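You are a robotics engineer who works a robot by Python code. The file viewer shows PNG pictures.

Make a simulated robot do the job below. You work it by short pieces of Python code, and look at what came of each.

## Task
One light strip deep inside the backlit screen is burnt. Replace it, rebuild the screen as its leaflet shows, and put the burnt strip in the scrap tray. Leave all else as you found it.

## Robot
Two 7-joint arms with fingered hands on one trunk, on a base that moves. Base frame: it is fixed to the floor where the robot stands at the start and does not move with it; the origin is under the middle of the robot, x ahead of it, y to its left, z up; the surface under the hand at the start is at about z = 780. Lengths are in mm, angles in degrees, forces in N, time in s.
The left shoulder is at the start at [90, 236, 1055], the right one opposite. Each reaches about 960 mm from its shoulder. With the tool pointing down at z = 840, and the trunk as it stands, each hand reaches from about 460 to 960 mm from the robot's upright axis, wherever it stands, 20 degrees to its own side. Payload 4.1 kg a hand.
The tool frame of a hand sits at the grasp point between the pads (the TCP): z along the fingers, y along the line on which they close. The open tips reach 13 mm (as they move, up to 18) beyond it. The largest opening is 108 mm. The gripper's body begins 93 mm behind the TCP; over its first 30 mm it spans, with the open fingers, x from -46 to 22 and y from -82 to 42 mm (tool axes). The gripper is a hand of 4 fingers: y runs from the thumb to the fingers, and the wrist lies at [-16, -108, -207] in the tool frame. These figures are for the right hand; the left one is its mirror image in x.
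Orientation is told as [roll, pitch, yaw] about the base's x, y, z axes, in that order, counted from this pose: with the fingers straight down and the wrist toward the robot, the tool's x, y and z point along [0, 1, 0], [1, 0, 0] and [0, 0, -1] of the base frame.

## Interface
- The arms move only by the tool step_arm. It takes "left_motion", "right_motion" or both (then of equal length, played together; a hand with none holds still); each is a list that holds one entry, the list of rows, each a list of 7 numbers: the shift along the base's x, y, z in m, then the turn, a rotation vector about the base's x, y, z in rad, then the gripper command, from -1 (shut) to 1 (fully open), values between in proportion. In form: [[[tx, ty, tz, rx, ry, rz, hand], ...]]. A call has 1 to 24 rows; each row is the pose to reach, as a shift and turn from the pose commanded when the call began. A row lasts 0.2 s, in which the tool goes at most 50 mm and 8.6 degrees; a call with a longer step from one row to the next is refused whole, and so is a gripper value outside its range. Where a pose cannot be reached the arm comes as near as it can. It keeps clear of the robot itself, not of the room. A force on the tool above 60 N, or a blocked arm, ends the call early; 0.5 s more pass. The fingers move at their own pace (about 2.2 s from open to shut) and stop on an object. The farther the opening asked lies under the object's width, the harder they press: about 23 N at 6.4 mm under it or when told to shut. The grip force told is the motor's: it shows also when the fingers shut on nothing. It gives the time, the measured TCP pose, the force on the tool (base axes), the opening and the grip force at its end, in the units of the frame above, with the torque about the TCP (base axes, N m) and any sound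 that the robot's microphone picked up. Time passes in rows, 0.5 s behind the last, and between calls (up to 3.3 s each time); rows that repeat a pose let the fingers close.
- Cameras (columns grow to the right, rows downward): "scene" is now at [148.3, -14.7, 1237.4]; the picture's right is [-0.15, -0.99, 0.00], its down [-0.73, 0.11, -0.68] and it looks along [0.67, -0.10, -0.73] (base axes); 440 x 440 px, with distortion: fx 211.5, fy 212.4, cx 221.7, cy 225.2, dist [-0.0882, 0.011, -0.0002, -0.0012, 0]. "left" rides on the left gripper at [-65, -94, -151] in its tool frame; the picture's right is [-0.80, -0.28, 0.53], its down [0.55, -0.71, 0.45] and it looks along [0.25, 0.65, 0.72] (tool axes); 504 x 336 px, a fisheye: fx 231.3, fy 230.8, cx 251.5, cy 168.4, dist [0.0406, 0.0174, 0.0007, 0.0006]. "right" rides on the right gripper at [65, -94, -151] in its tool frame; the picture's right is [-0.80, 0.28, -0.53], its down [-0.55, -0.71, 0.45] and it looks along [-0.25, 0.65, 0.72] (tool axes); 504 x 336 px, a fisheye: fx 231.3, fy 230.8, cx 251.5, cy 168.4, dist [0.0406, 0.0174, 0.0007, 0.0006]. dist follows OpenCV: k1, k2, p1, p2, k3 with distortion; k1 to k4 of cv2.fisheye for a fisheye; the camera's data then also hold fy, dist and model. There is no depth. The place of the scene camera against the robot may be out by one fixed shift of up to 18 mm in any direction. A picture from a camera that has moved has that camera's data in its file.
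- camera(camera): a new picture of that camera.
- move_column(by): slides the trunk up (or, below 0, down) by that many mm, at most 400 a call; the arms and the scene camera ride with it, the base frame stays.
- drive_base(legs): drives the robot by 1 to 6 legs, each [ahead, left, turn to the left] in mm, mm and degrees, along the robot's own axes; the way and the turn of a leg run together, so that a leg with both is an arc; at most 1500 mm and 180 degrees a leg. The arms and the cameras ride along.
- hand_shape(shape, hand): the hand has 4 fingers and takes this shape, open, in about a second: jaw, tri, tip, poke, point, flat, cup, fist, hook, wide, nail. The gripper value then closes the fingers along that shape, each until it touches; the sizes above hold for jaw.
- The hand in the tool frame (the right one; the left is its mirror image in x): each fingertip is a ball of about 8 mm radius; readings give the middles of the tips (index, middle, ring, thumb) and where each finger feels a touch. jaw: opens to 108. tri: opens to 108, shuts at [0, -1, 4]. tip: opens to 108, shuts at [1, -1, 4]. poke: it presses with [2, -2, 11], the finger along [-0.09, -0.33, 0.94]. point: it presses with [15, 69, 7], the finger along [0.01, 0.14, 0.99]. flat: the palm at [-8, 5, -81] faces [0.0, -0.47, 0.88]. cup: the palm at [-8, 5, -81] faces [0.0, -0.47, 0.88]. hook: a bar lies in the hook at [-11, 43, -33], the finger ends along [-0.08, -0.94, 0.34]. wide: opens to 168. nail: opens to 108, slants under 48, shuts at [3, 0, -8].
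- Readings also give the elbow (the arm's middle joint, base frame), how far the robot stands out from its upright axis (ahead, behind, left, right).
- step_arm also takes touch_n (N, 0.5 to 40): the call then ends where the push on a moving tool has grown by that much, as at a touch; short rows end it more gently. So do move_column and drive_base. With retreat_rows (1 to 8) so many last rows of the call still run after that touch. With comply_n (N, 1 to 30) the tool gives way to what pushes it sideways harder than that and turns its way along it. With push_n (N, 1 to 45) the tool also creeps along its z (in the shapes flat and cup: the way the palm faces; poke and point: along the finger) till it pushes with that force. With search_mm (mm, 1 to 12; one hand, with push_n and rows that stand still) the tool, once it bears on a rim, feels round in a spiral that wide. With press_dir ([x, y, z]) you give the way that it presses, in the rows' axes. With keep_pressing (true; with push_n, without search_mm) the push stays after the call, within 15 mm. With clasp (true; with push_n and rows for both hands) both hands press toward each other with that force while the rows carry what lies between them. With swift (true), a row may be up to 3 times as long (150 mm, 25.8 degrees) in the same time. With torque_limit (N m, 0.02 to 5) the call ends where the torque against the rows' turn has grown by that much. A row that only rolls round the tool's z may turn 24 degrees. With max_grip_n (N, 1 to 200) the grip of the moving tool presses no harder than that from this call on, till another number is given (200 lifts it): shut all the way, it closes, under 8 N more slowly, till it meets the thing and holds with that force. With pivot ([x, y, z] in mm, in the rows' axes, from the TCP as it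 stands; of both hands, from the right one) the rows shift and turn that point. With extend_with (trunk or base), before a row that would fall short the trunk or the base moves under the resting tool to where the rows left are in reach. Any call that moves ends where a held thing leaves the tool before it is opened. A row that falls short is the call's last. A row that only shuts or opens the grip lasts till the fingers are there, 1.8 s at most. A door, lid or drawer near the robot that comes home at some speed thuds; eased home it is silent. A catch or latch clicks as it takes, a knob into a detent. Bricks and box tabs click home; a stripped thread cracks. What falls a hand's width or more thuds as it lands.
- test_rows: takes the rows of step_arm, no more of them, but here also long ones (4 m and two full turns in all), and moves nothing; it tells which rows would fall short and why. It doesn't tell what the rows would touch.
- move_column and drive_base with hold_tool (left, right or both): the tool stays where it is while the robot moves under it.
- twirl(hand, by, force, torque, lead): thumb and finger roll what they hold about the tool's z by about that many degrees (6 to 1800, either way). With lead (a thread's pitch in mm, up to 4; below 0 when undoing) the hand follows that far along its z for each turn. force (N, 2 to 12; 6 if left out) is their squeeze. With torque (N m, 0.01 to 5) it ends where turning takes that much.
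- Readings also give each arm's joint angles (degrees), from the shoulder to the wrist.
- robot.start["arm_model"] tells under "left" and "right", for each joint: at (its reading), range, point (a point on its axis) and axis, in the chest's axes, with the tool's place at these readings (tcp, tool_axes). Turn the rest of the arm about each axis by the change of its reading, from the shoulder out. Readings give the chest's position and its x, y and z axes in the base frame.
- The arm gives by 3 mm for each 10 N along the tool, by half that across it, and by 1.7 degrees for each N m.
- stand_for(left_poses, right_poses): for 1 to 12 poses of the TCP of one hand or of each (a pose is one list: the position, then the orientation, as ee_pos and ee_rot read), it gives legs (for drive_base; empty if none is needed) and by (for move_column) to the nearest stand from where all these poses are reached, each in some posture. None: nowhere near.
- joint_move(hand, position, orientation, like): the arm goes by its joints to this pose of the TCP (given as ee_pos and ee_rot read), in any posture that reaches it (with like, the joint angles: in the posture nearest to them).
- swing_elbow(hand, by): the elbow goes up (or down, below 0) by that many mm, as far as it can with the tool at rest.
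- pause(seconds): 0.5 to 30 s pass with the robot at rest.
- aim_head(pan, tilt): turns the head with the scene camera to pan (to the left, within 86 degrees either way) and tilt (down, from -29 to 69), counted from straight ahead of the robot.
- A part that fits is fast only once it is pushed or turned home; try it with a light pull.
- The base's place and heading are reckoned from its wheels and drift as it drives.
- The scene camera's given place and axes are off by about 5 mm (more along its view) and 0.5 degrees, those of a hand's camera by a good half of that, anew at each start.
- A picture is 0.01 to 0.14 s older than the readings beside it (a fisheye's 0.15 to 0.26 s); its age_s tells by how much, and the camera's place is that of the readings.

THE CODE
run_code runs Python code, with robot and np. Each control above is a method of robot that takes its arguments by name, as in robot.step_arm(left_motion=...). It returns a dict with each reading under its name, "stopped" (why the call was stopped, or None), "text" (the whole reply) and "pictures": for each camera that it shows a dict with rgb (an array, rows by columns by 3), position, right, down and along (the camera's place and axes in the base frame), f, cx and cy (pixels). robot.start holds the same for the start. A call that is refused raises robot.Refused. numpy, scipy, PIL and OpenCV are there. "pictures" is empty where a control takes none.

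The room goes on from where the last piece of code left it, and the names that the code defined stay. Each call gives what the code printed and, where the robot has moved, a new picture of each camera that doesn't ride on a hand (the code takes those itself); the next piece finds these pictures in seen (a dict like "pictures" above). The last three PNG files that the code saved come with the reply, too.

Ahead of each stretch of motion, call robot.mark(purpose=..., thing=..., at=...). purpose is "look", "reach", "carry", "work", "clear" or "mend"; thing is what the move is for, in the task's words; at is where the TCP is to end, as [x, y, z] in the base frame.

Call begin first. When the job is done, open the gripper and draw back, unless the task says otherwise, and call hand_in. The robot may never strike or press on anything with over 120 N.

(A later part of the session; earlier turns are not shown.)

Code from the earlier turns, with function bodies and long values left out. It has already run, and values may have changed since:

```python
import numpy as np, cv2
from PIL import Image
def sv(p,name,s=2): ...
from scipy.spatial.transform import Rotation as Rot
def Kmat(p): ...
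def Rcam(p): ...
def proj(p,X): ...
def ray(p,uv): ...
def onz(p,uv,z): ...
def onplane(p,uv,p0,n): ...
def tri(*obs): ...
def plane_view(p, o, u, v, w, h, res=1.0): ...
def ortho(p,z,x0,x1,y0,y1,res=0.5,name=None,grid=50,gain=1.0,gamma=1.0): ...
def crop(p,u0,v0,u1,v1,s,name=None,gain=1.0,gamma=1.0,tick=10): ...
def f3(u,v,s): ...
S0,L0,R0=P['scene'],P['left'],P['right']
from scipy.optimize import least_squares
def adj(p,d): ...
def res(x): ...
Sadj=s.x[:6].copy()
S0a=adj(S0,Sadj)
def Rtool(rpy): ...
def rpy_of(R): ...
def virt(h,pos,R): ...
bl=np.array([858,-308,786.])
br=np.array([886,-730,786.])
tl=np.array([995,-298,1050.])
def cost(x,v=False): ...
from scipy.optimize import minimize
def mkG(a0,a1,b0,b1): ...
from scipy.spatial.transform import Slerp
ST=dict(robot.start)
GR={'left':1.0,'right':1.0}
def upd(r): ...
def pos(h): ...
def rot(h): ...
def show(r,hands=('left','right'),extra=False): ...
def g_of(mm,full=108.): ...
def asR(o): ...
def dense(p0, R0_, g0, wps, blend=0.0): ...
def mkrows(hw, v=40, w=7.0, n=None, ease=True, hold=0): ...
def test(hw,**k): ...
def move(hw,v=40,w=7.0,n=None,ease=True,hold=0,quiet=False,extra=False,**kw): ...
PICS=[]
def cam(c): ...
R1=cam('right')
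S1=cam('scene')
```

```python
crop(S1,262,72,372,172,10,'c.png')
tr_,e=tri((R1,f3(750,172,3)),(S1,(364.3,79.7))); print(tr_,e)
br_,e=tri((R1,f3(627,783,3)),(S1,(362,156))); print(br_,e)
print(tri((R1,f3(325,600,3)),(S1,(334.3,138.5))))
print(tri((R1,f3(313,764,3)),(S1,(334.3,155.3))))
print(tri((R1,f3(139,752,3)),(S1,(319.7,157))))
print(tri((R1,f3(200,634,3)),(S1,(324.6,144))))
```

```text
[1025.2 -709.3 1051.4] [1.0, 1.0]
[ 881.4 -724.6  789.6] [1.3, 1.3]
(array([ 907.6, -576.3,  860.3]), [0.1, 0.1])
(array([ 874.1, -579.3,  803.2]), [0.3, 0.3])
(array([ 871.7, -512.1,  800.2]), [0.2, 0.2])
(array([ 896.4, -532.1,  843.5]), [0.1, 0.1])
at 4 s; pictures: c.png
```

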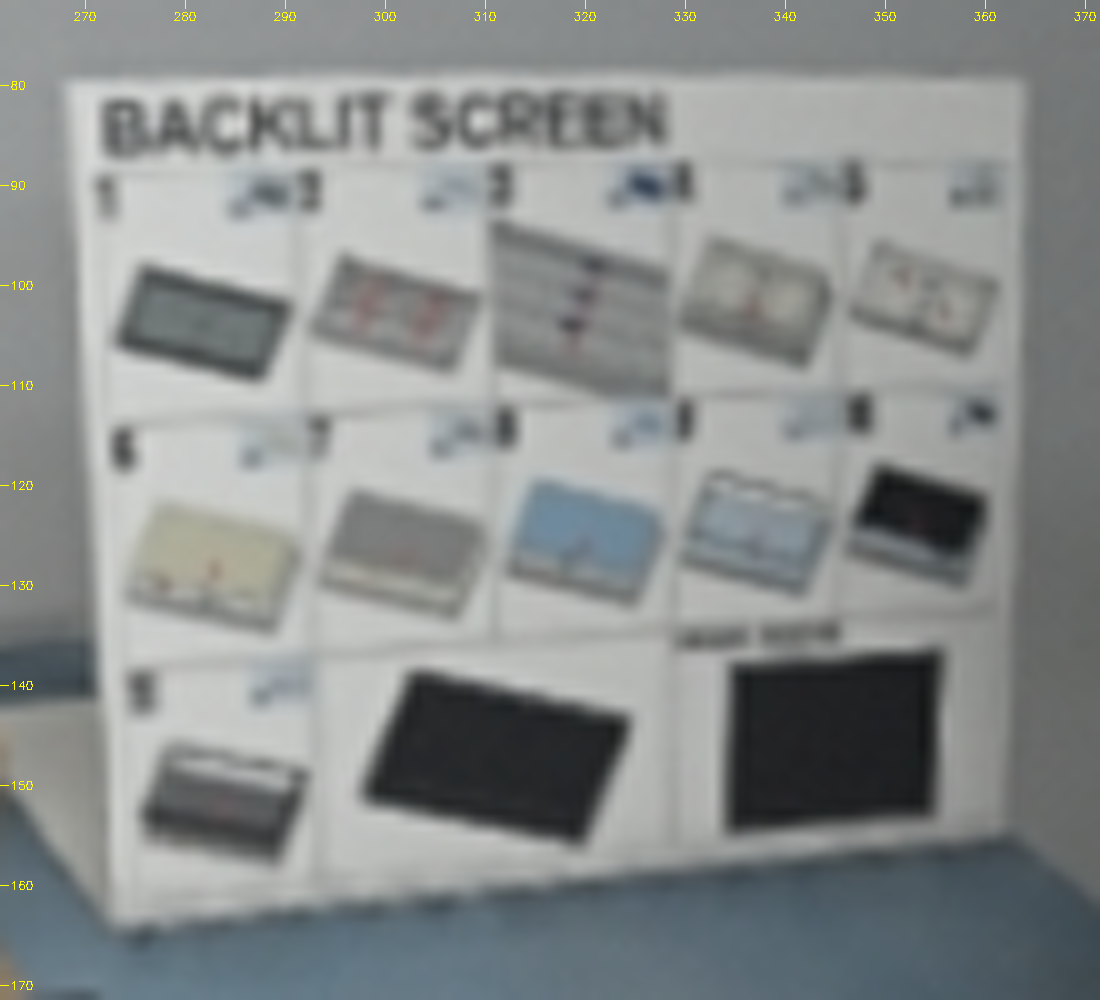

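```python
br=np.array([881,-724,790.]); trr=np.array([1025,-709,1051.]); bl=np.array([852,-305,790.]); tl=bl+trr-br
uu=(br-bl)/np.linalg.norm(br-bl); vv=(bl-tl)/np.linalg.norm(bl-tl)
nl=np.cross(br-bl,tl-bl); nl/=np.linalg.norm(nl)
im=plane_view(R1,tl+uu*150,uu,vv,280,300,0.2); Image.fromarray(im).save('lf1.png')
G=mkG(.02,.6,.1,.88)
for x in ([826,-520,945,10,-25,-30],[830,-500,935,10,-25,-35],[835,-500,940,10,-25,-30]):
    cost(np.array(x,float),True)
robot.mark(purpose='look',thing='leaflet',at=[828,-505,935])
r=move({'right':[([828,-505,935],[10,-25,-30])]},v=45,extra=True)
R2=cam('right'); sv(R2,'r.png',3)
im=plane_view(R2,tl,uu,vv,280,300,0.2); Image.fromarray(im).save('lf2.png')
```

```text
7.098619950652051 1.5812744133487218 1.2868655666109783 56.89881004828174 896.6799409778453
-1.0101367743444598 1.6464477095206238 1.2520283158100782 49.062245877559455 886.6799409778453
6.593031615798014 1.6286910673726638 1.2653885577111315 45.41420270679705 891.6799409778453
t 5.6 stopped: None
  right [828.9, -502.3, 932.8] [10.0, -25.1, -30.3] F [-0.4, -1.0, 0.3] T [0.01, 0.01, -0.01] open 107.5 gf 0.1
    tips [[8.8, 60.8, 3.0], [-10.3, 62.1, 3.6], [-27.8, 62.1, -0.5], [-6.6, -61.2, 1.8]] q [65.7, 71.9, -50.9, 71.1, -133.6, 48.9, -122.9] elb [315.4, -546.2, 1063.2]
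  * right joints allow a turn about the tool's z of : [100.0, -20.0]
at 6 s; pictures: scene, lf1.png, r.png, lf2.png
```

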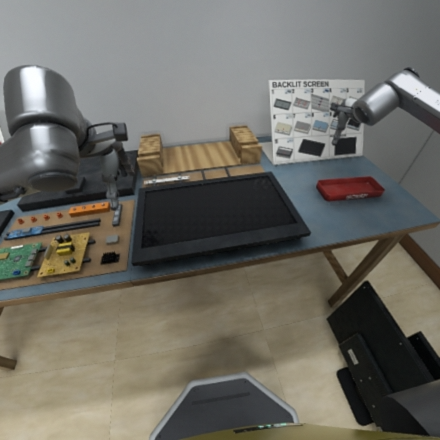

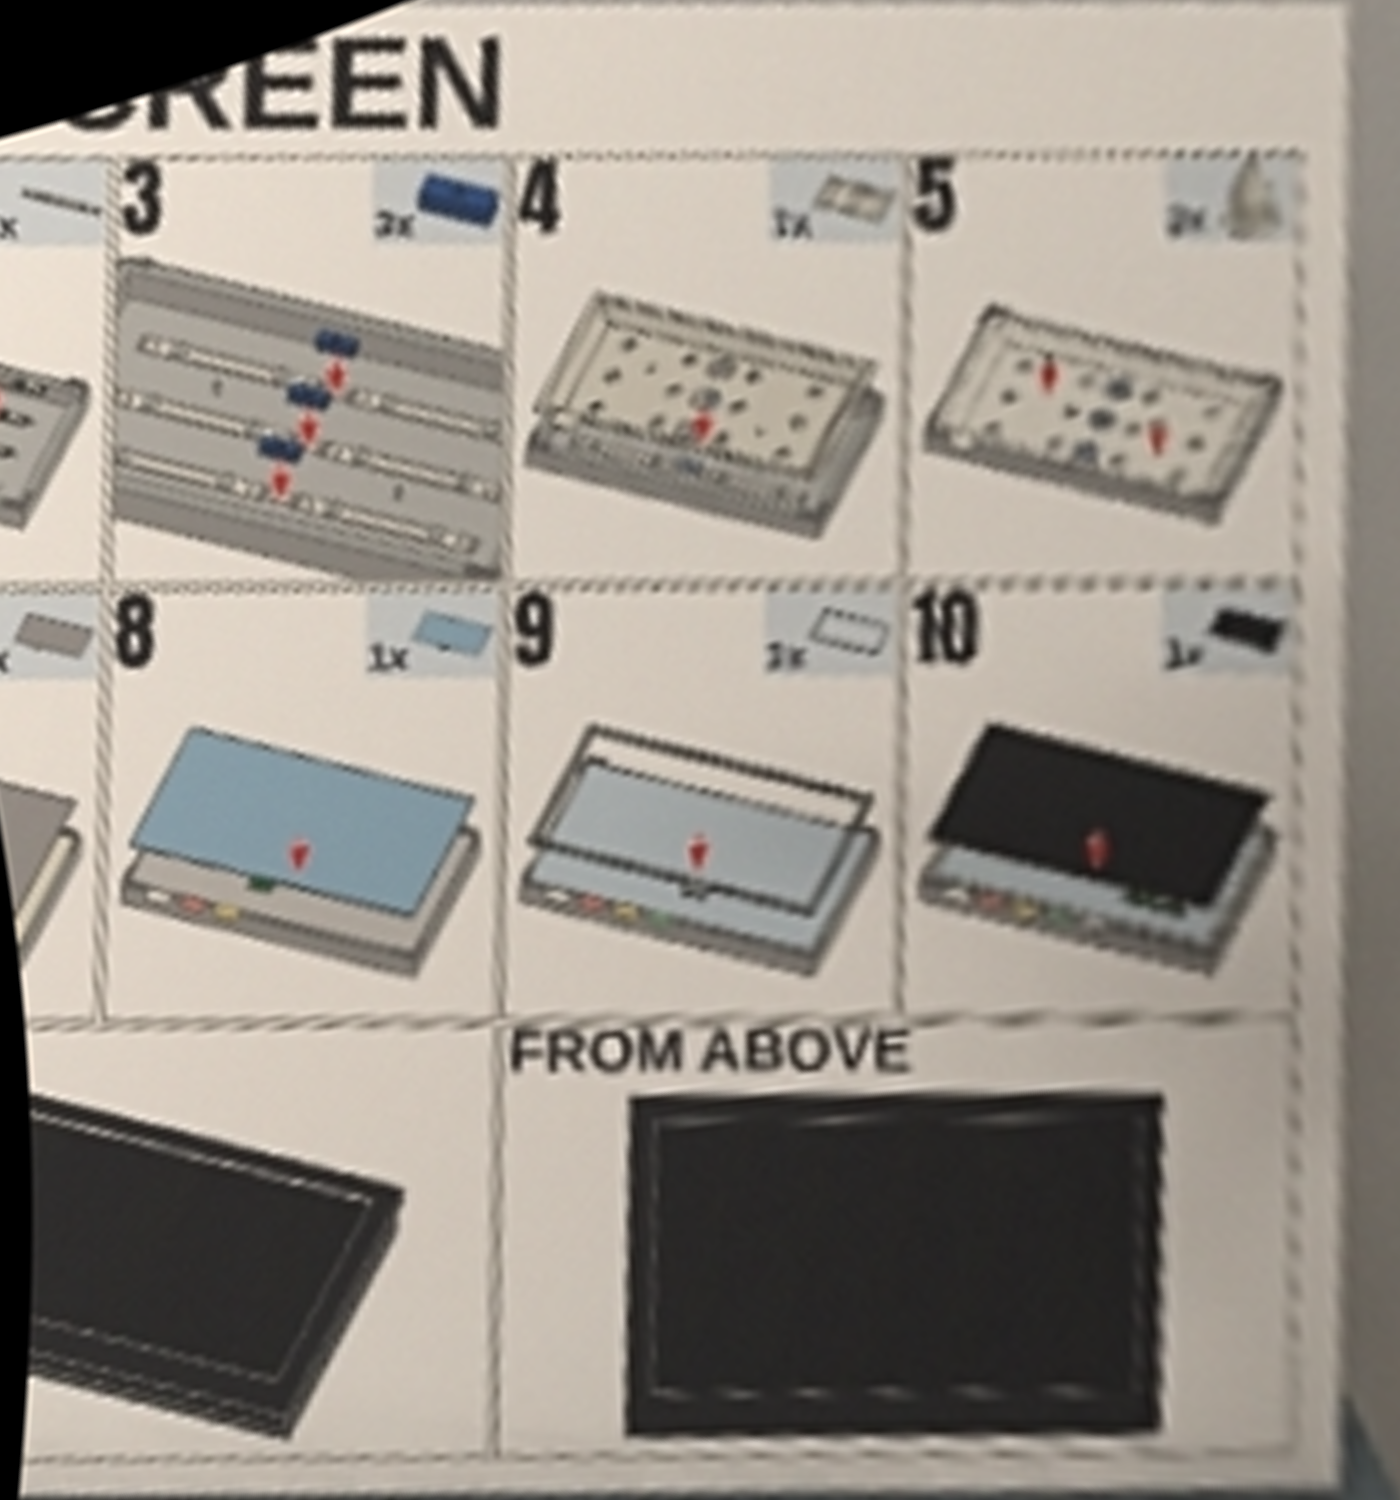

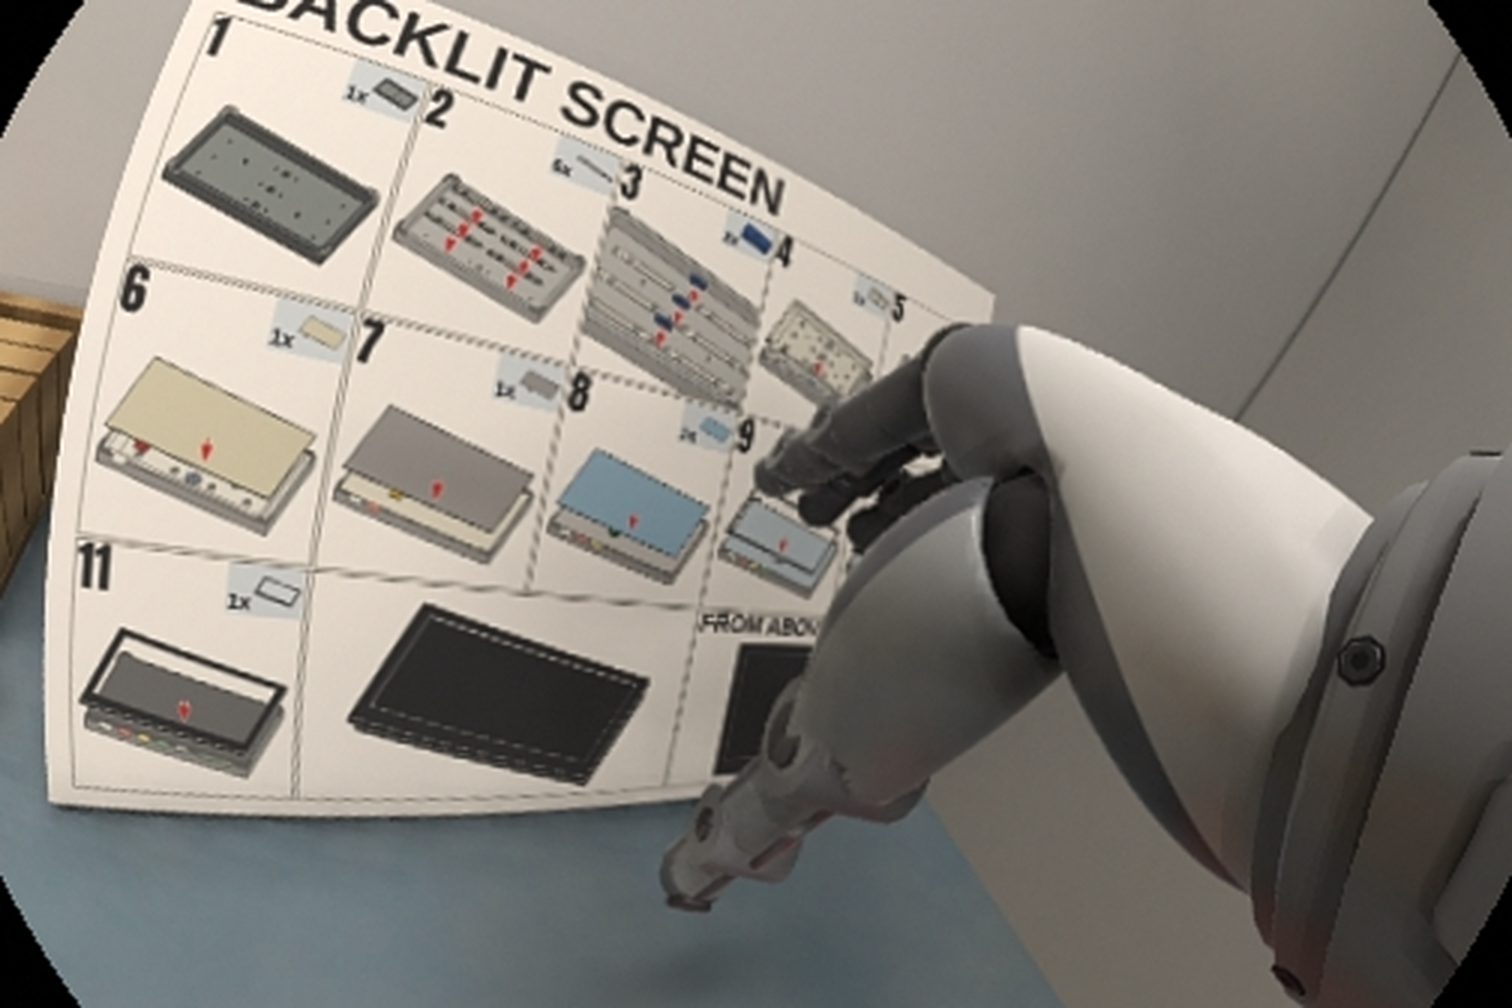

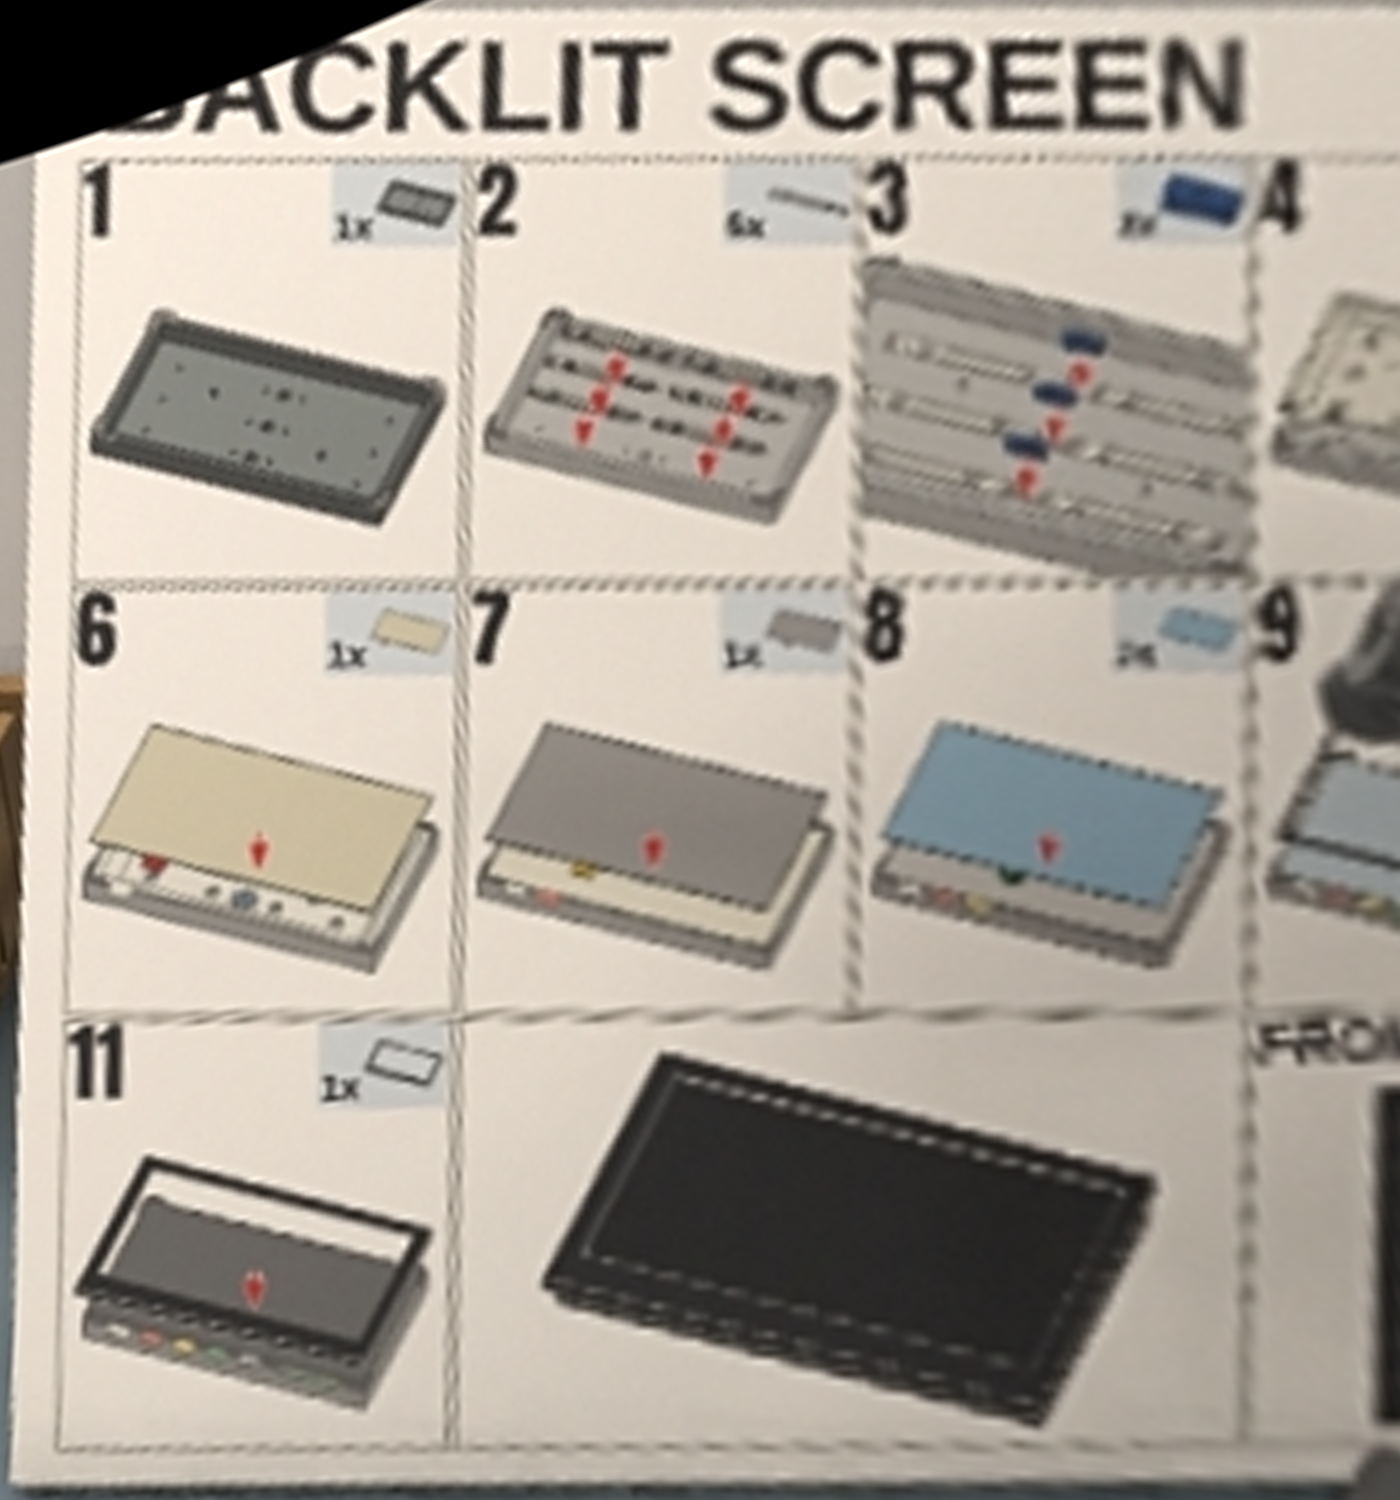

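```python
import time
AM=robot.start['arm_model']
def fk(h,q,allpts=False):
    m=AM[h]; R=np.eye(3); t=np.zeros(3); pts=[]
    for i in range(7):
        a=np.array(m['axis'][i]); a=a/np.linalg.norm(a); p=np.array(m['point'][i])
        pts.append(R@p+t)
        Ri=Rot.from_rotvec(a*np.radians(q[i]-m['at'][i])).as_matrix()
        t=R@(p-Ri@p)+t; R=R@Ri
    P_=R@np.array(m['tcp'])+t; Rt=R@np.array(m['tool_axes']).T
    return (P_,Rt,np.array(pts)) if allpts else (P_,Rt)
def chest(): return np.array(ST['chest position']),np.array(ST['chest axes']).T
c,Cr=chest(); print(c,Cr)
P_,Rt=fk('right',ST['right_joint angles']); print(c+Cr@P_,rpy_of(Cr@Rt),ST['right_ee_pos'],ST['right_ee_rot'])
def ik(h,p,R,q0,c=None,Cr=None,wq=0.02):
    if c is None: c,Cr=chest()
    if Cr is None: Cr=np.eye(3)
    pl=Cr.T@(np.array(p)-c); Rl=Cr.T@asR(R); rg=np.array(AM[h]['range']); q0=np.clip(q0,rg[:,0]+1,rg[:,1]-1)
    def f(q):
        P_,Rt=fk(h,q); return np.r_[P_-pl,300*Rot.from_matrix(Rt@Rl.T).as_rotvec(),wq*(q-q0)]
    s=least_squares(f,q0,bounds=(rg[:,0],rg[:,1]),max_nfev=60)
    return s.x,np.linalg.norm(s.fun[:6])
for h in('left','right'):
    pts=np.array(AM[h]['point']); print(np.linalg.norm(pts[3]-pts[1]),np.linalg.norm(pts[5]-pts[3]))
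crop(R0,0,150,220,336,6,'c.png',gamma=0.5)
crop(R0,40,0,270,140,6,'d.png',gamma=0.8)
crop(L0,240,130,504,336,5,'e.png',gamma=0.5)
```

```text
[   4.8   -1.2 1038.2] [[ 1.0e+00 -1.0e-04  4.3e-03]
 [ 1.0e-04  1.0e+00 -9.0e-04]
 [-4.3e-03  9.0e-04  1.0e+00]]
[ 824.80544365 -501.49048028  936.18777032] [ 10.19505304 -25.38083953 -30.1793061 ] [828.9, -502.3, 932.8] [10.0, -25.1, -30.3]
384.1794632720494 343.1550524179995
384.217087074482 332.0667402797215
at 6 s; pictures: c.png, d.png, e.png
```

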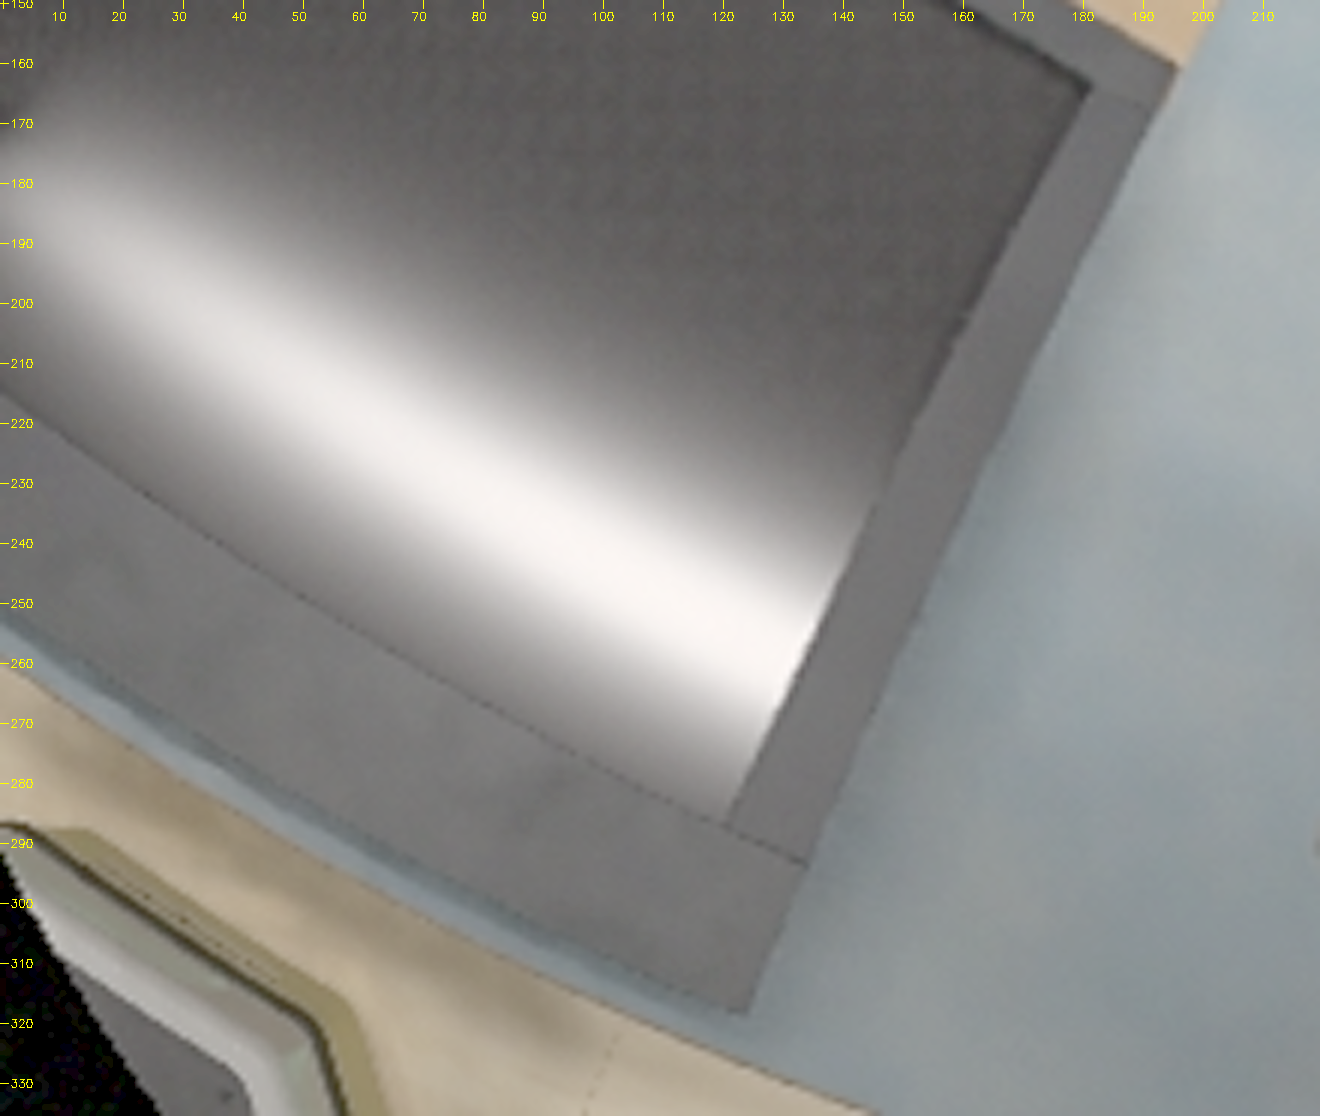

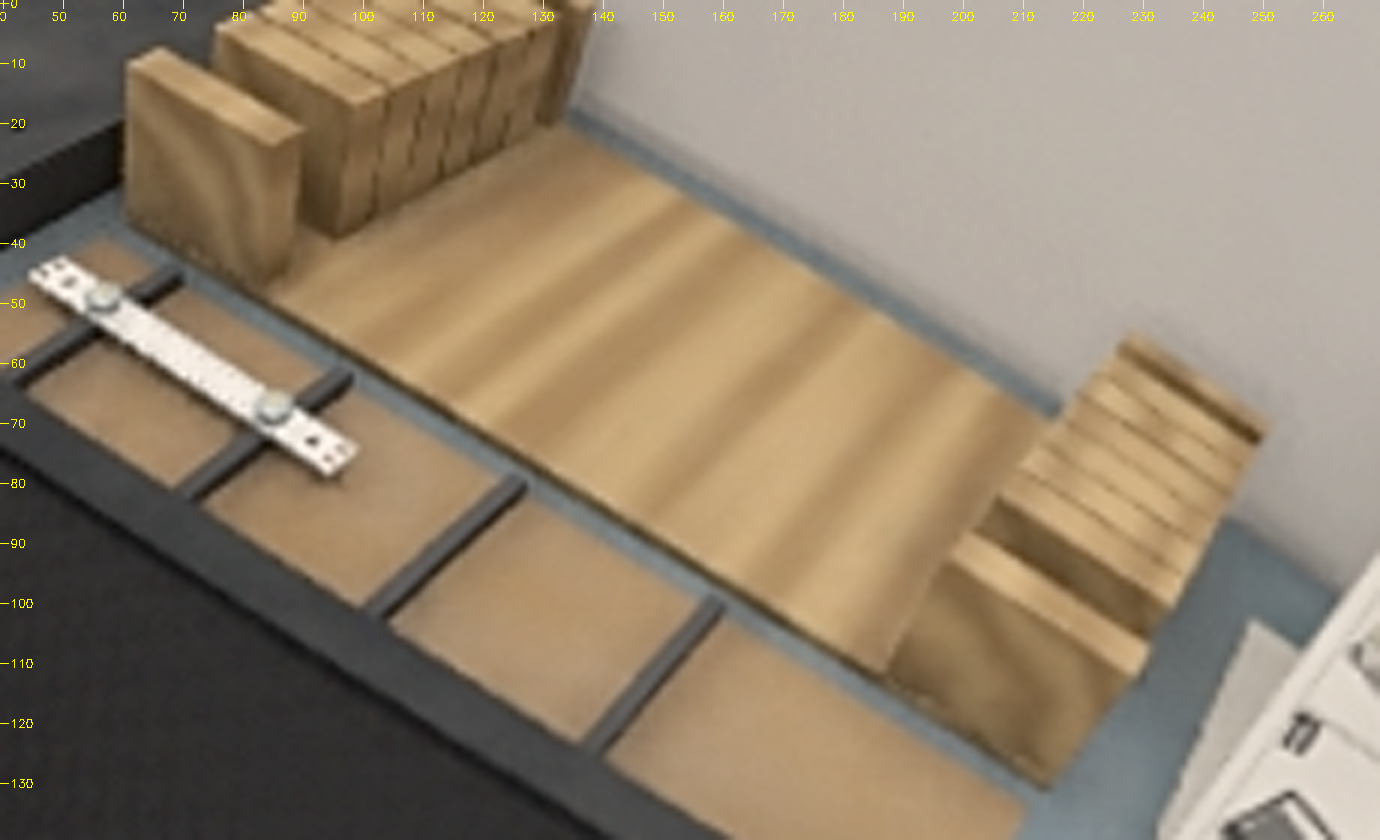

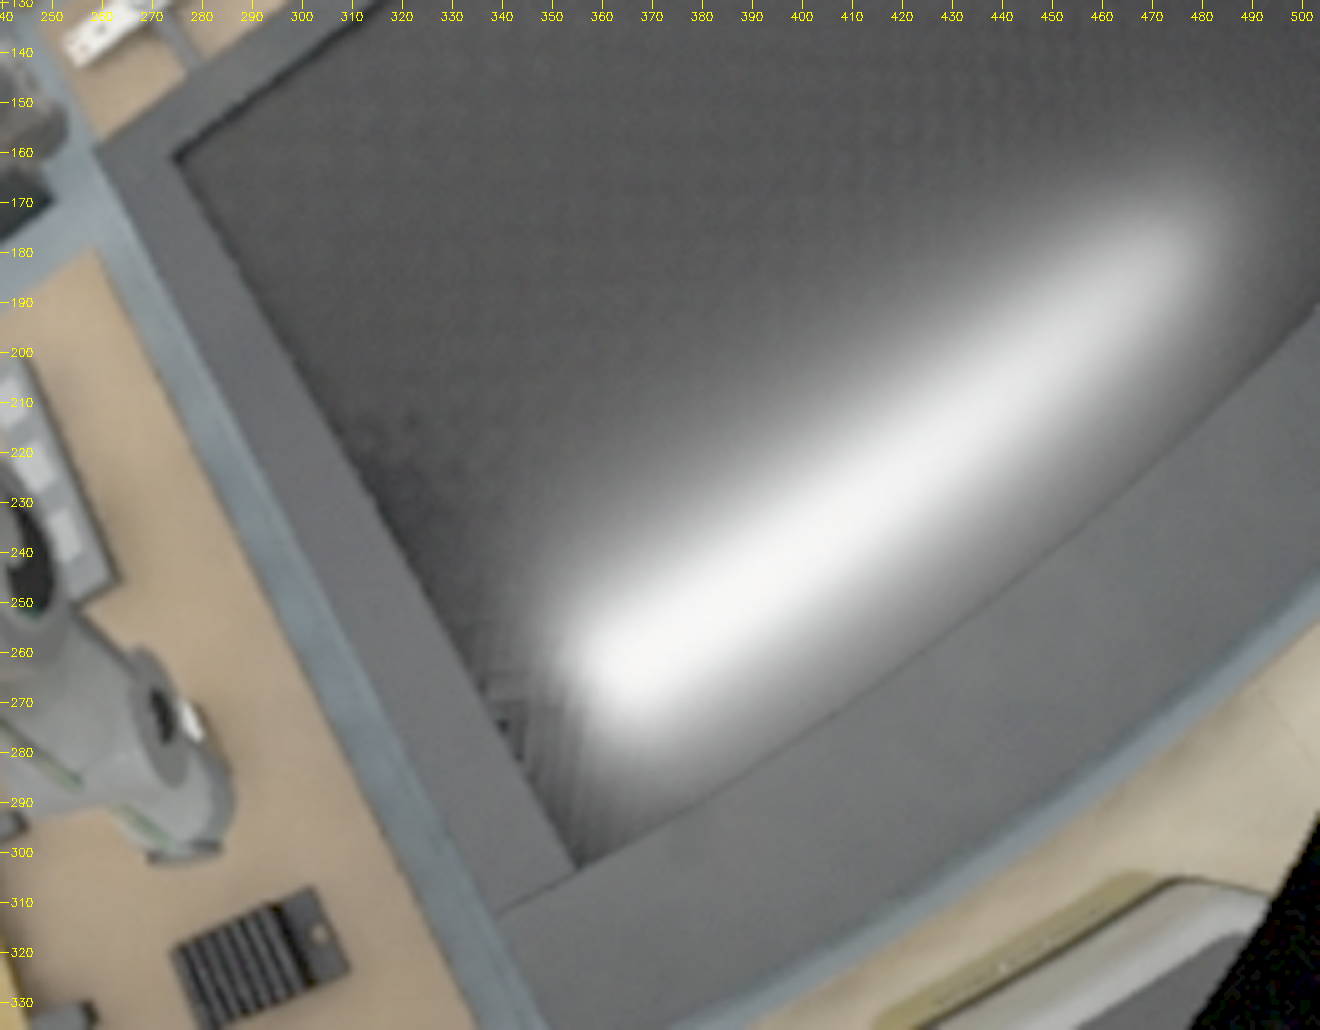

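```python
S2=cam('scene')
print('table edge',onz(S0a,[f3(395,845,3),f3(800,775,3),f3(1310,668,3)],787))
print('bezel',onz(S0a,[f3(398,787,3),f3(931,702,3),f3(814,518,3),f3(418,567,3)],837))
print('tray',onz(S0a,[f3(973,604,3),f3(1137,592,3)],787),onz(S0a,[f3(950,548,3),f3(1108,533,3),f3(1150,570,3)],812))
r=test({'right':[([600,-420,940],[0,-40,-5],0.3),([430,-290,890],[0,-55,3],-0.1),([400,-190,835],[0,-60,3],-0.3)]},v=45)
r=test({'right':[([600,-420,940],[0,-40,-5],0.3),([430,-290,890],[0,-55,3],-0.1),([400,-190,835],[0,-60,3],-0.3),([400,-60,830],[0,-70,3]),([470,-60,830],[0,-90,3])]},v=45)
```

```text
table edge [[ 424.29616439  171.15991549  787.        ]
 [ 443.09449182 -158.32610233  787.        ]
 [ 482.72749631 -745.42164177  787.        ]]
bezel [[ 443.03621623  155.40666826  837.        ]
 [ 464.13839179 -269.75082774  837.        ]
 [ 738.66971334 -254.59275713  837.        ]
 [ 712.94227508  173.33488929  837.        ]]
tray [[ 628.55618356 -410.94185476  787.        ]
 [ 622.8884197  -621.12585785  787.        ]] [[ 697.44994448 -408.26756586  812.        ]
 [ 703.86198182 -624.47393469  812.        ]
 [ 630.72020637 -629.89039837  812.        ]]
14 rows; right hand would fall short: row 9, 10, 11, 12, 13, 14 (row 9: joint 4, 7 at its end (1 is at the shoulder); short by 11.0 mm and 1.0 degrees; another posture of the arm reaches the last pose; with extend_with the robot looks for a place from which the rows are in reach)
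right fingertips at the last pose, as now bent (base frame): [[433.0, -180.0, 887.0], [434.0, -199.0, 888.0], [432.0, -217.0, 890.0], [371.0, -199.0, 783.0]]
20 rows; right hand would fall short: row 9, 10, 11, 12, 13, 14, 15, 16, 17, 18, 19, 20 (row 9: joint 4, 7 at its end (1 is at the shoulder); short by 8.0 mm and 1.0 degrees; another posture of the arm reaches the last pose; with extend_with the robot looks for a place from which the rows are in reach)
right fingertips at the last pose, as now bent (base frame): [[473.0, -51.0, 892.0], [474.0, -70.0, 893.0], [471.0, -88.0, 893.0], [472.0, -67.0, 770.0]]
at 6 s; pictures: scene
```

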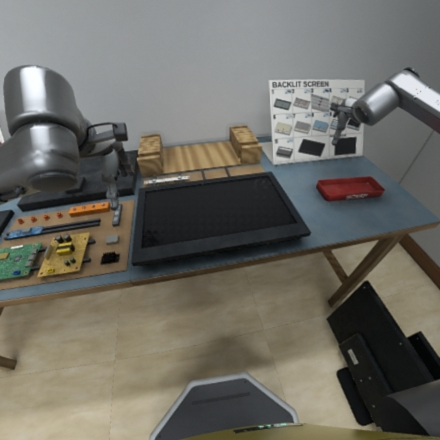

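```python
crop(R2,0,85,50,215,9,'c.png',gamma=0.7)
crop(L0,195,45,290,145,11,'d.png',gamma=0.8)
print('R front div top-left-near',tri((R0,(198.3,92.5)),(S0a,(241.5,148))))
print('R front div top-right-near',tri((R0,(229.3,112.5)),(S0a,(261,146.5))))
print('R front div bottom-right',tri((R0,(214,131)),(S0a,(258.7,163.3))))
print('R back top right',tri((R0,(250.5,71)),(S0a,(246,126))))
print('R back top left',tri((R0,(228,55)),(S0a,(229.5,127))))
print('L front div top-left-near',tri((R0,(60.7,10.5)),(S0a,(137.3,159))))
print('L front div top-right-near',tri((R0,(85.5,23.7)),(S0a,(159.3,157))))
crop(L0,315,0,420,45,12,'e.png',gamma=0.7)
```

```text
R front div top-left-near (array([ 863.1, -178.7,  865.4]), [0.8, 0.8])
R front div top-right-near (array([ 870.3, -254.1,  863.1]), [0.6, 0.6])
R front div bottom-right (array([ 866.6, -252. ,  795.7]), [0.2, 0.2])
R back top right (array([1055.8, -238.9,  867.9]), [0.9, 0.9])
R back top left (array([1051.2, -166. ,  869.4]), [1.0, 1.0])
L front div top-left-near (array([833.2, 185.1, 871. ]), [1.0, 1.0])
L front div top-right-near (array([843. , 113.4, 867. ]), [0.4, 0.4])
at 6 s; pictures: c.png, d.png, e.png
```

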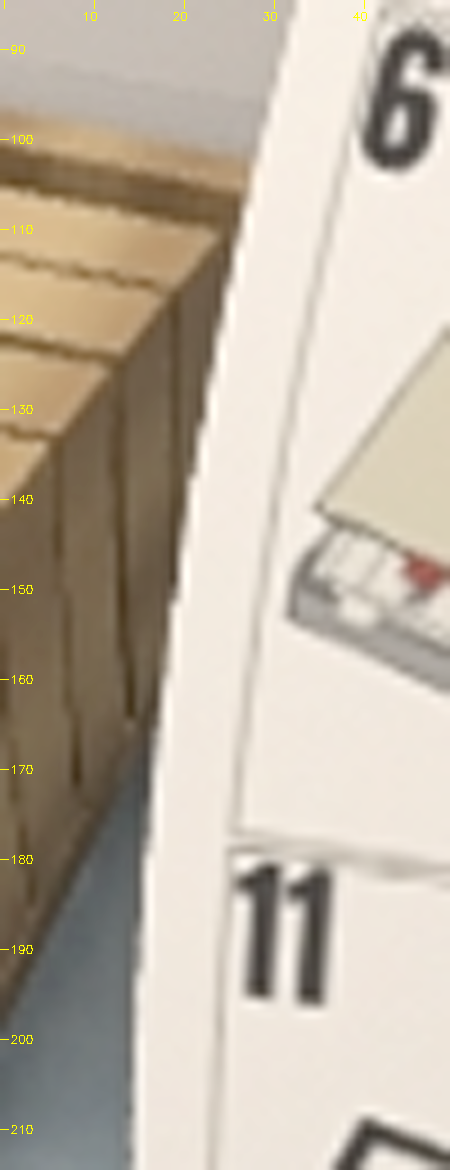

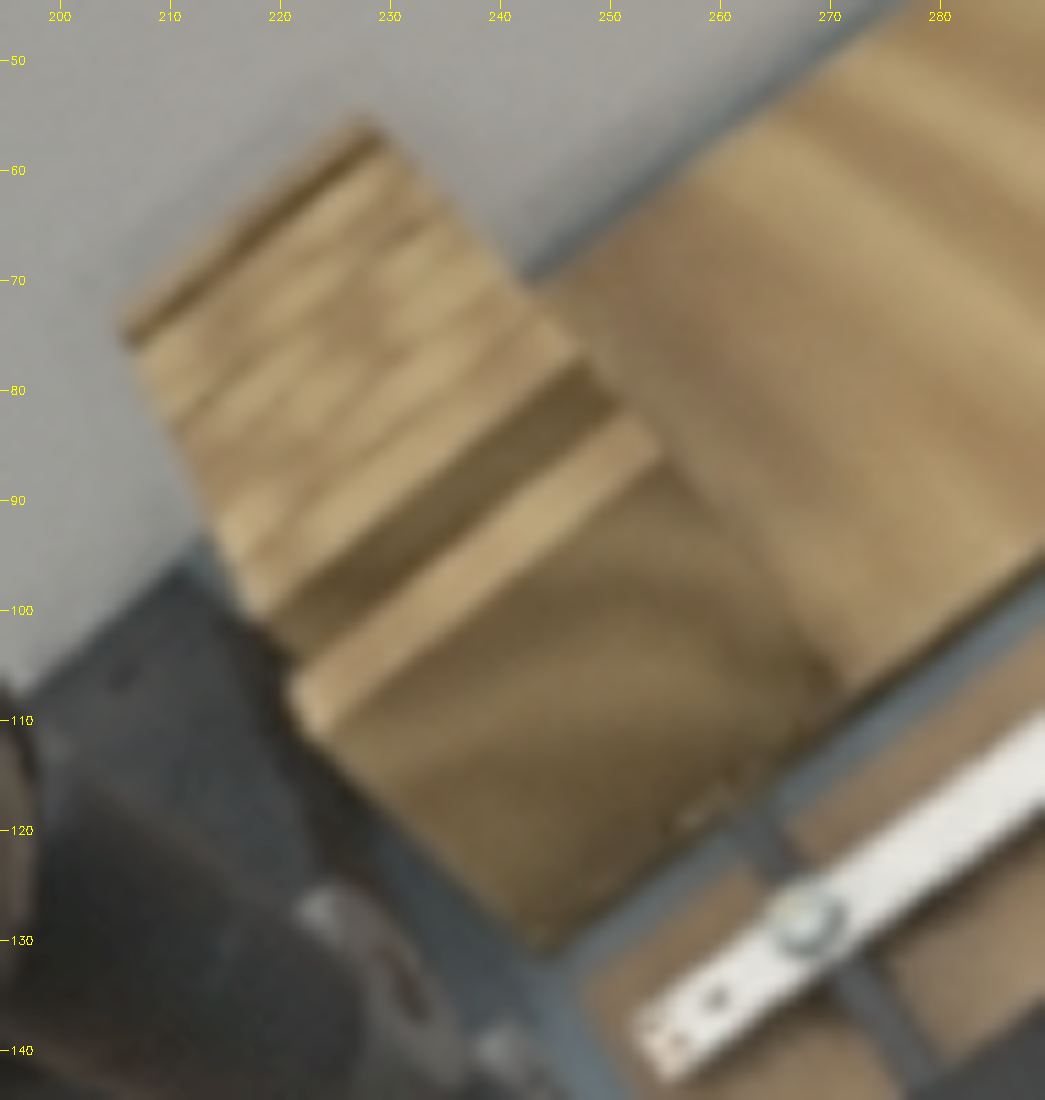

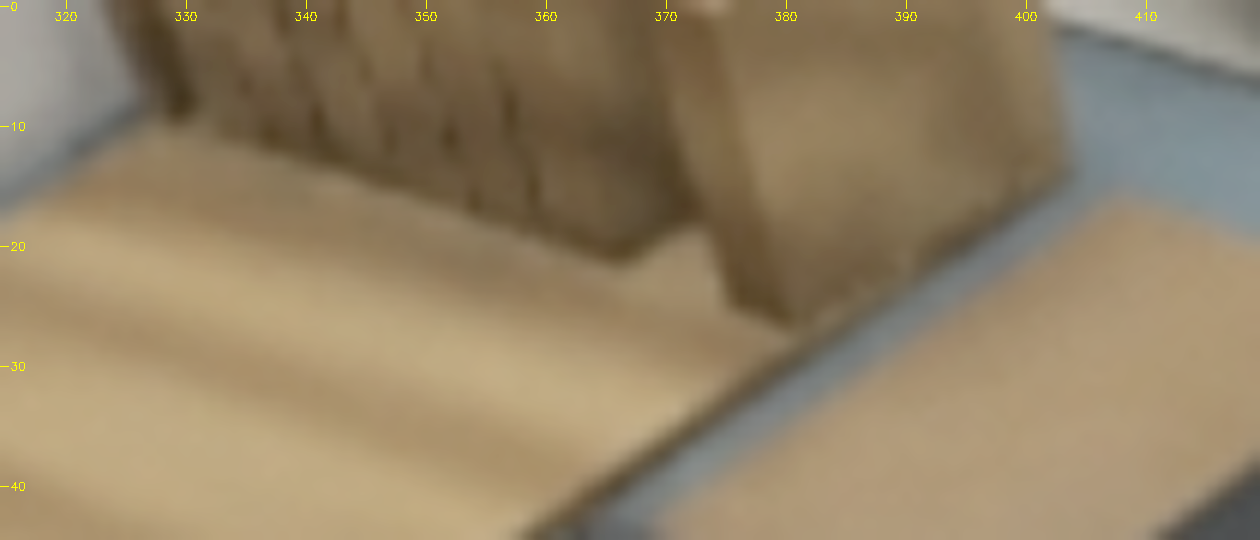

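```python
print('slots R0',onz(R0,[(229.3,112.5),(230.5,108.5),(235,101),(237.5,95.5),(239.7,91),(242,86.5),(244.5,82),(246.7,77.5),(249,73.5),(250.5,71)],866).round(0))
print('slots R2',onz(R2,[(5,133.3),(12,125),(18,117.3),(24.5,110.5)],866).round(0))
def Rz(a): return Rot.from_euler('z',a,degrees=True).as_matrix()
def test_at(h,base,dz,poses,pr=True):
    B=Rz(base[2]); cur=ST['robot x, y, heading']; Bc=Rz(cur[2]); rows=[]
    for p,o in poses:
        pl=Bc@B.T@(np.array(p,float)-[base[0],base[1],dz])+[cur[0],cur[1],0]; Rl=Bc@B.T@asR(o)
        rows.append([*map(float,(pl-pos(h))/1000),*map(float,Rot.from_matrix(Rl@rot(h).T).as_rotvec()),0.])
    t=robot.test_rows(**{h+'_motion':[rows]})['text'].split('\n')[0]
    if pr: print(base,dz,t[:260])
    return t
def cyc(y,xs,pg=-70):
    return [([620,y-150,980],[0,-35,3]),([440,y-50,880],[0,pg,3]),([460,y,828],[0,pg,3]),([490,y,960],[0,-55,3]),([590,y,1055],[0,-30,3]),([715,y,1130],[0,0,3]),([xs,y,1140],[0,0,3]),([xs,y,1050],[0,0,3]),([xs,y,1140],[0,0,3]),([590,y,1055],[0,-30,3]),([460,y,828],[0,pg,3])]
for base in ([60,150,20],[120,150,10],[150,200,0],[30,100,35]):
    for dz in (150,230):
        for y,xs in ((-170,1010),(-60,1032),(45,915)):
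            print(y,end=' '); test_at('right',base,dz,cyc(y,xs))
```

```text
slots R0 [[ 866. -254.  866.]
 [ 879. -252.  866.]
 [ 909. -250.  866.]
 [ 932. -248.  866.]
 [ 952. -246.  866.]
 [ 973. -244.  866.]
 [ 996. -243.  866.]
 [1021. -241.  866.]
 [1045. -239.  866.]
 [1061. -238.  866.]]
slots R2 [[ 973. -256.  866.]
 [ 995. -255.  866.]
 [1016. -253.  866.]
 [1039. -252.  866.]]
-170 [60, 150, 20] 150 right hand would fall short: row 5, 6, 7, 8, 9, 10, 11 (row 5: joint 4, 7 at its end (1 is at the shoulder); short by 122.0 mm and 22.0 degrees; another posture of the arm reaches the last pose; with extend_with the robot looks for a place from which the rows 
-60 [60, 150, 20] 150 right hand would fall short: row 3, 4, 5, 6, 7, 8, 9, 10, 11 (row 3: joint 5, 7 at its end (1 is at the shoulder); short by 64.0 mm and 1.0 degrees; another posture of the arm reaches the last pose; with extend_with the robot looks for a place from which the r
45 [60, 150, 20] 150 right hand would fall short: row 1, 2, 3, 4, 5, 6, 10, 11 (row 1: joint 4 at its end (1 is at the shoulder); short by 30.0 mm and 1.0 degrees; another posture of the arm reaches the last pose; with extend_with the robot looks for a place from which the rows ar
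-170 [60, 150, 20] 230 right hand would fall short: row 7, 8, 9, 10, 11 (row 7: joint 7 at its end (1 is at the shoulder); short by 57.0 mm and 0.0 degrees; another posture of the arm reaches the last pose; with extend_with the robot looks for a place from which the rows are in reac
-60 [60, 150, 20] 230 right hand would fall short: row 2, 3, 4, 5, 6, 7, 8, 9, 10, 11 (row 2: joint 5, 7 at its end (1 is at the shoulder); short by 23.0 mm and 3.0 degrees; another posture of the arm reaches the last pose; with extend_with the robot looks for a place from which th
45 [60, 150, 20] 230 right hand would fall short: row 2, 3, 4, 5, 6, 7, 10, 11 (row 2: joint 5, 7 at its end (1 is at the shoulder); short by 149.0 mm and 23.0 degrees; another posture of the arm reaches the last pose; with extend_with the robot looks for a place from which the ro
-170 [120, 150, 10] 150 right hand would fall short: row 4, 5, 6, 7, 8, 9, 10, 11 (row 4: joint 4, 7 at its end (1 is at the shoulder); short by 6.0 mm and 1.0 degrees; another posture of the arm reaches the last pose; with extend_with the robot looks for a place from which the rows 
-60 [120, 150, 10] 150 right hand would fall short: row 2, 3, 4, 5, 6, 7, 8, 9, 10, 11 (row 2: joint 5, 7 at its end (1 is at the shoulder); short by 13.0 mm and 2.0 degrees; another posture of the arm reaches the last pose; with extend_with the robot looks for a place from which th
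45 [120, 150, 10] 150 right hand would fall short: row 1, 2, 3, 4, 5, 6, 10, 11 (row 1: joint 4 at its end (1 is at the shoulder); short by 67.0 mm and 3.0 degrees; another posture of the arm reaches the last pose; with extend_with the robot looks for a place from which the rows ar
-170 [120, 150, 10] 230 right hand would fall short: row 5, 6, 7, 8, 9, 10, 11 (row 5: joint 4, 7 at its end (1 is at the shoulder); short by 74.0 mm and 13.0 degrees; another posture of the arm reaches the last pose; with extend_with the robot looks for a place from which the rows a
-60 [120, 150, 10] 230 right hand would fall short: row 2, 3, 4, 5, 6, 7, 10, 11 (row 2: joint 5, 7 at its end (1 is at the shoulder); short by 46.0 mm and 7.0 degrees; another posture of the arm reaches the last pose; with extend_with the robot looks for a place from which the rows
45 [120, 150, 10] 230 right hand would fall short: row 2, 3, 4, 5, 6, 7, 8, 9, 10, 11 (row 2: joint 4, 5, 7 at its end (1 is at the shoulder); short by 173.0 mm and 26.0 degrees; another posture of the arm reaches the last pose; with extend_with the robot looks for a place from whi
-170 [150, 200, 0] 150 right hand would fall short: row 5, 6, 7, 8, 9, 11 (row 5: joint 4, 7 at its end (1 is at the shoulder); short by 108.0 mm and 20.0 degrees; another posture of the arm reaches the last pose; with extend_with the robot looks for a place from which the rows are 
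-60 [150, 200, 0] 150 right hand would fall short: row 3, 4, 5, 6, 7, 8, 9, 10, 11 (row 3: joint 5, 7 at its end (1 is at the shoulder); short by 48.0 mm and 0.0 degrees; another posture of the arm reaches the last pose; with extend_with the robot looks for a place from which the r
45 [150, 200, 0] 150 right hand would fall short: row 1, 2, 3, 4, 5, 6, 10, 11 (row 1: joint 4, 7 at its end (1 is at the shoulder); short by 24.0 mm and 2.0 degrees; another posture of the arm reaches the last pose; with extend_with the robot looks for a place from which the rows
-170 [150, 200, 0] 230 right hand would fall short: row 7, 8, 9, 10 (row 7: joint 7 at its end (1 is at the shoulder); short by 43.0 mm and 0.0 degrees; another posture of the arm reaches the last pose; with extend_with the robot looks for a place from which the rows are in reach)
-60 [150, 200, 0] 230 right hand would fall short: row 3, 4, 5, 6, 7, 9, 10, 11 (row 3: joint 5, 7 at its end (1 is at the shoulder); short by 73.0 mm and 0.0 degrees; another posture of the arm reaches the last pose; with extend_with the robot looks for a place from which the rows
45 [150, 200, 0] 230 right hand would fall short: row 2, 3, 4, 5, 6, 7, 8, 10, 11 (row 2: joint 5, 7 at its end (1 is at the shoulder); short by 128.0 mm and 19.0 degrees; another posture of the arm reaches the last pose; with extend_with the robot looks for a place from which the
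-170 [30, 100, 35] 150 right hand would fall short: row 2, 5, 6, 7, 8, 9, 10, 11 (row 2: joint 1, 7 at its end (1 is at the shoulder); short by 149.0 mm and 24.0 degrees; another posture of the arm reaches the last pose; with extend_with the robot looks for a place from which the ro
-60 [30, 100, 35] 150 right hand would fall short: row 2, 3, 4, 5, 6, 7, 8, 9, 10, 11 (row 2: the arm would meet the robot's body; short by 7.0 mm and 1.0 degrees; another posture of the arm reaches the last pose; with extend_with the robot looks for a place from which the rows are
45 [30, 100, 35] 150 right hand would fall short: row 1, 2, 3, 4, 5, 6, 10, 11 (row 1: joint 4 at its end (1 is at the shoulder); short by 70.0 mm and 2.0 degrees; another posture of the arm reaches the last pose; with extend_with the robot looks for a place from which the rows ar
-170 [30, 100, 35] 230 right hand would fall short: row 5, 6, 7, 8, 9, 10, 11 (row 5: joint 4, 7 at its end (1 is at the shoulder); short by 48.0 mm and 8.0 degrees; another posture of the arm reaches the last pose; with extend_with the robot looks for a place from which the rows ar
-60 [30, 100, 35] 230 right hand would fall short: row 2, 3, 4, 5, 6, 7, 8, 10, 11 (row 2: joint 5, 7 at its end (1 is at the shoulder); short by 33.0 mm and 5.0 degrees; another posture of the arm reaches the last pose; with extend_with the robot looks for a place from which the r
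45 [30, 100, 35] 230 right hand would fall short: row 2, 3, 4, 5, 6, 7, 8, 10, 11 (row 2: joint 5, 7 at its end (1 is at the shoulder); short by 159.0 mm and 24.0 degrees; another posture of the arm reaches the last pose; with extend_with the robot looks for a place from which the
at 6 s; pictures: scene
```

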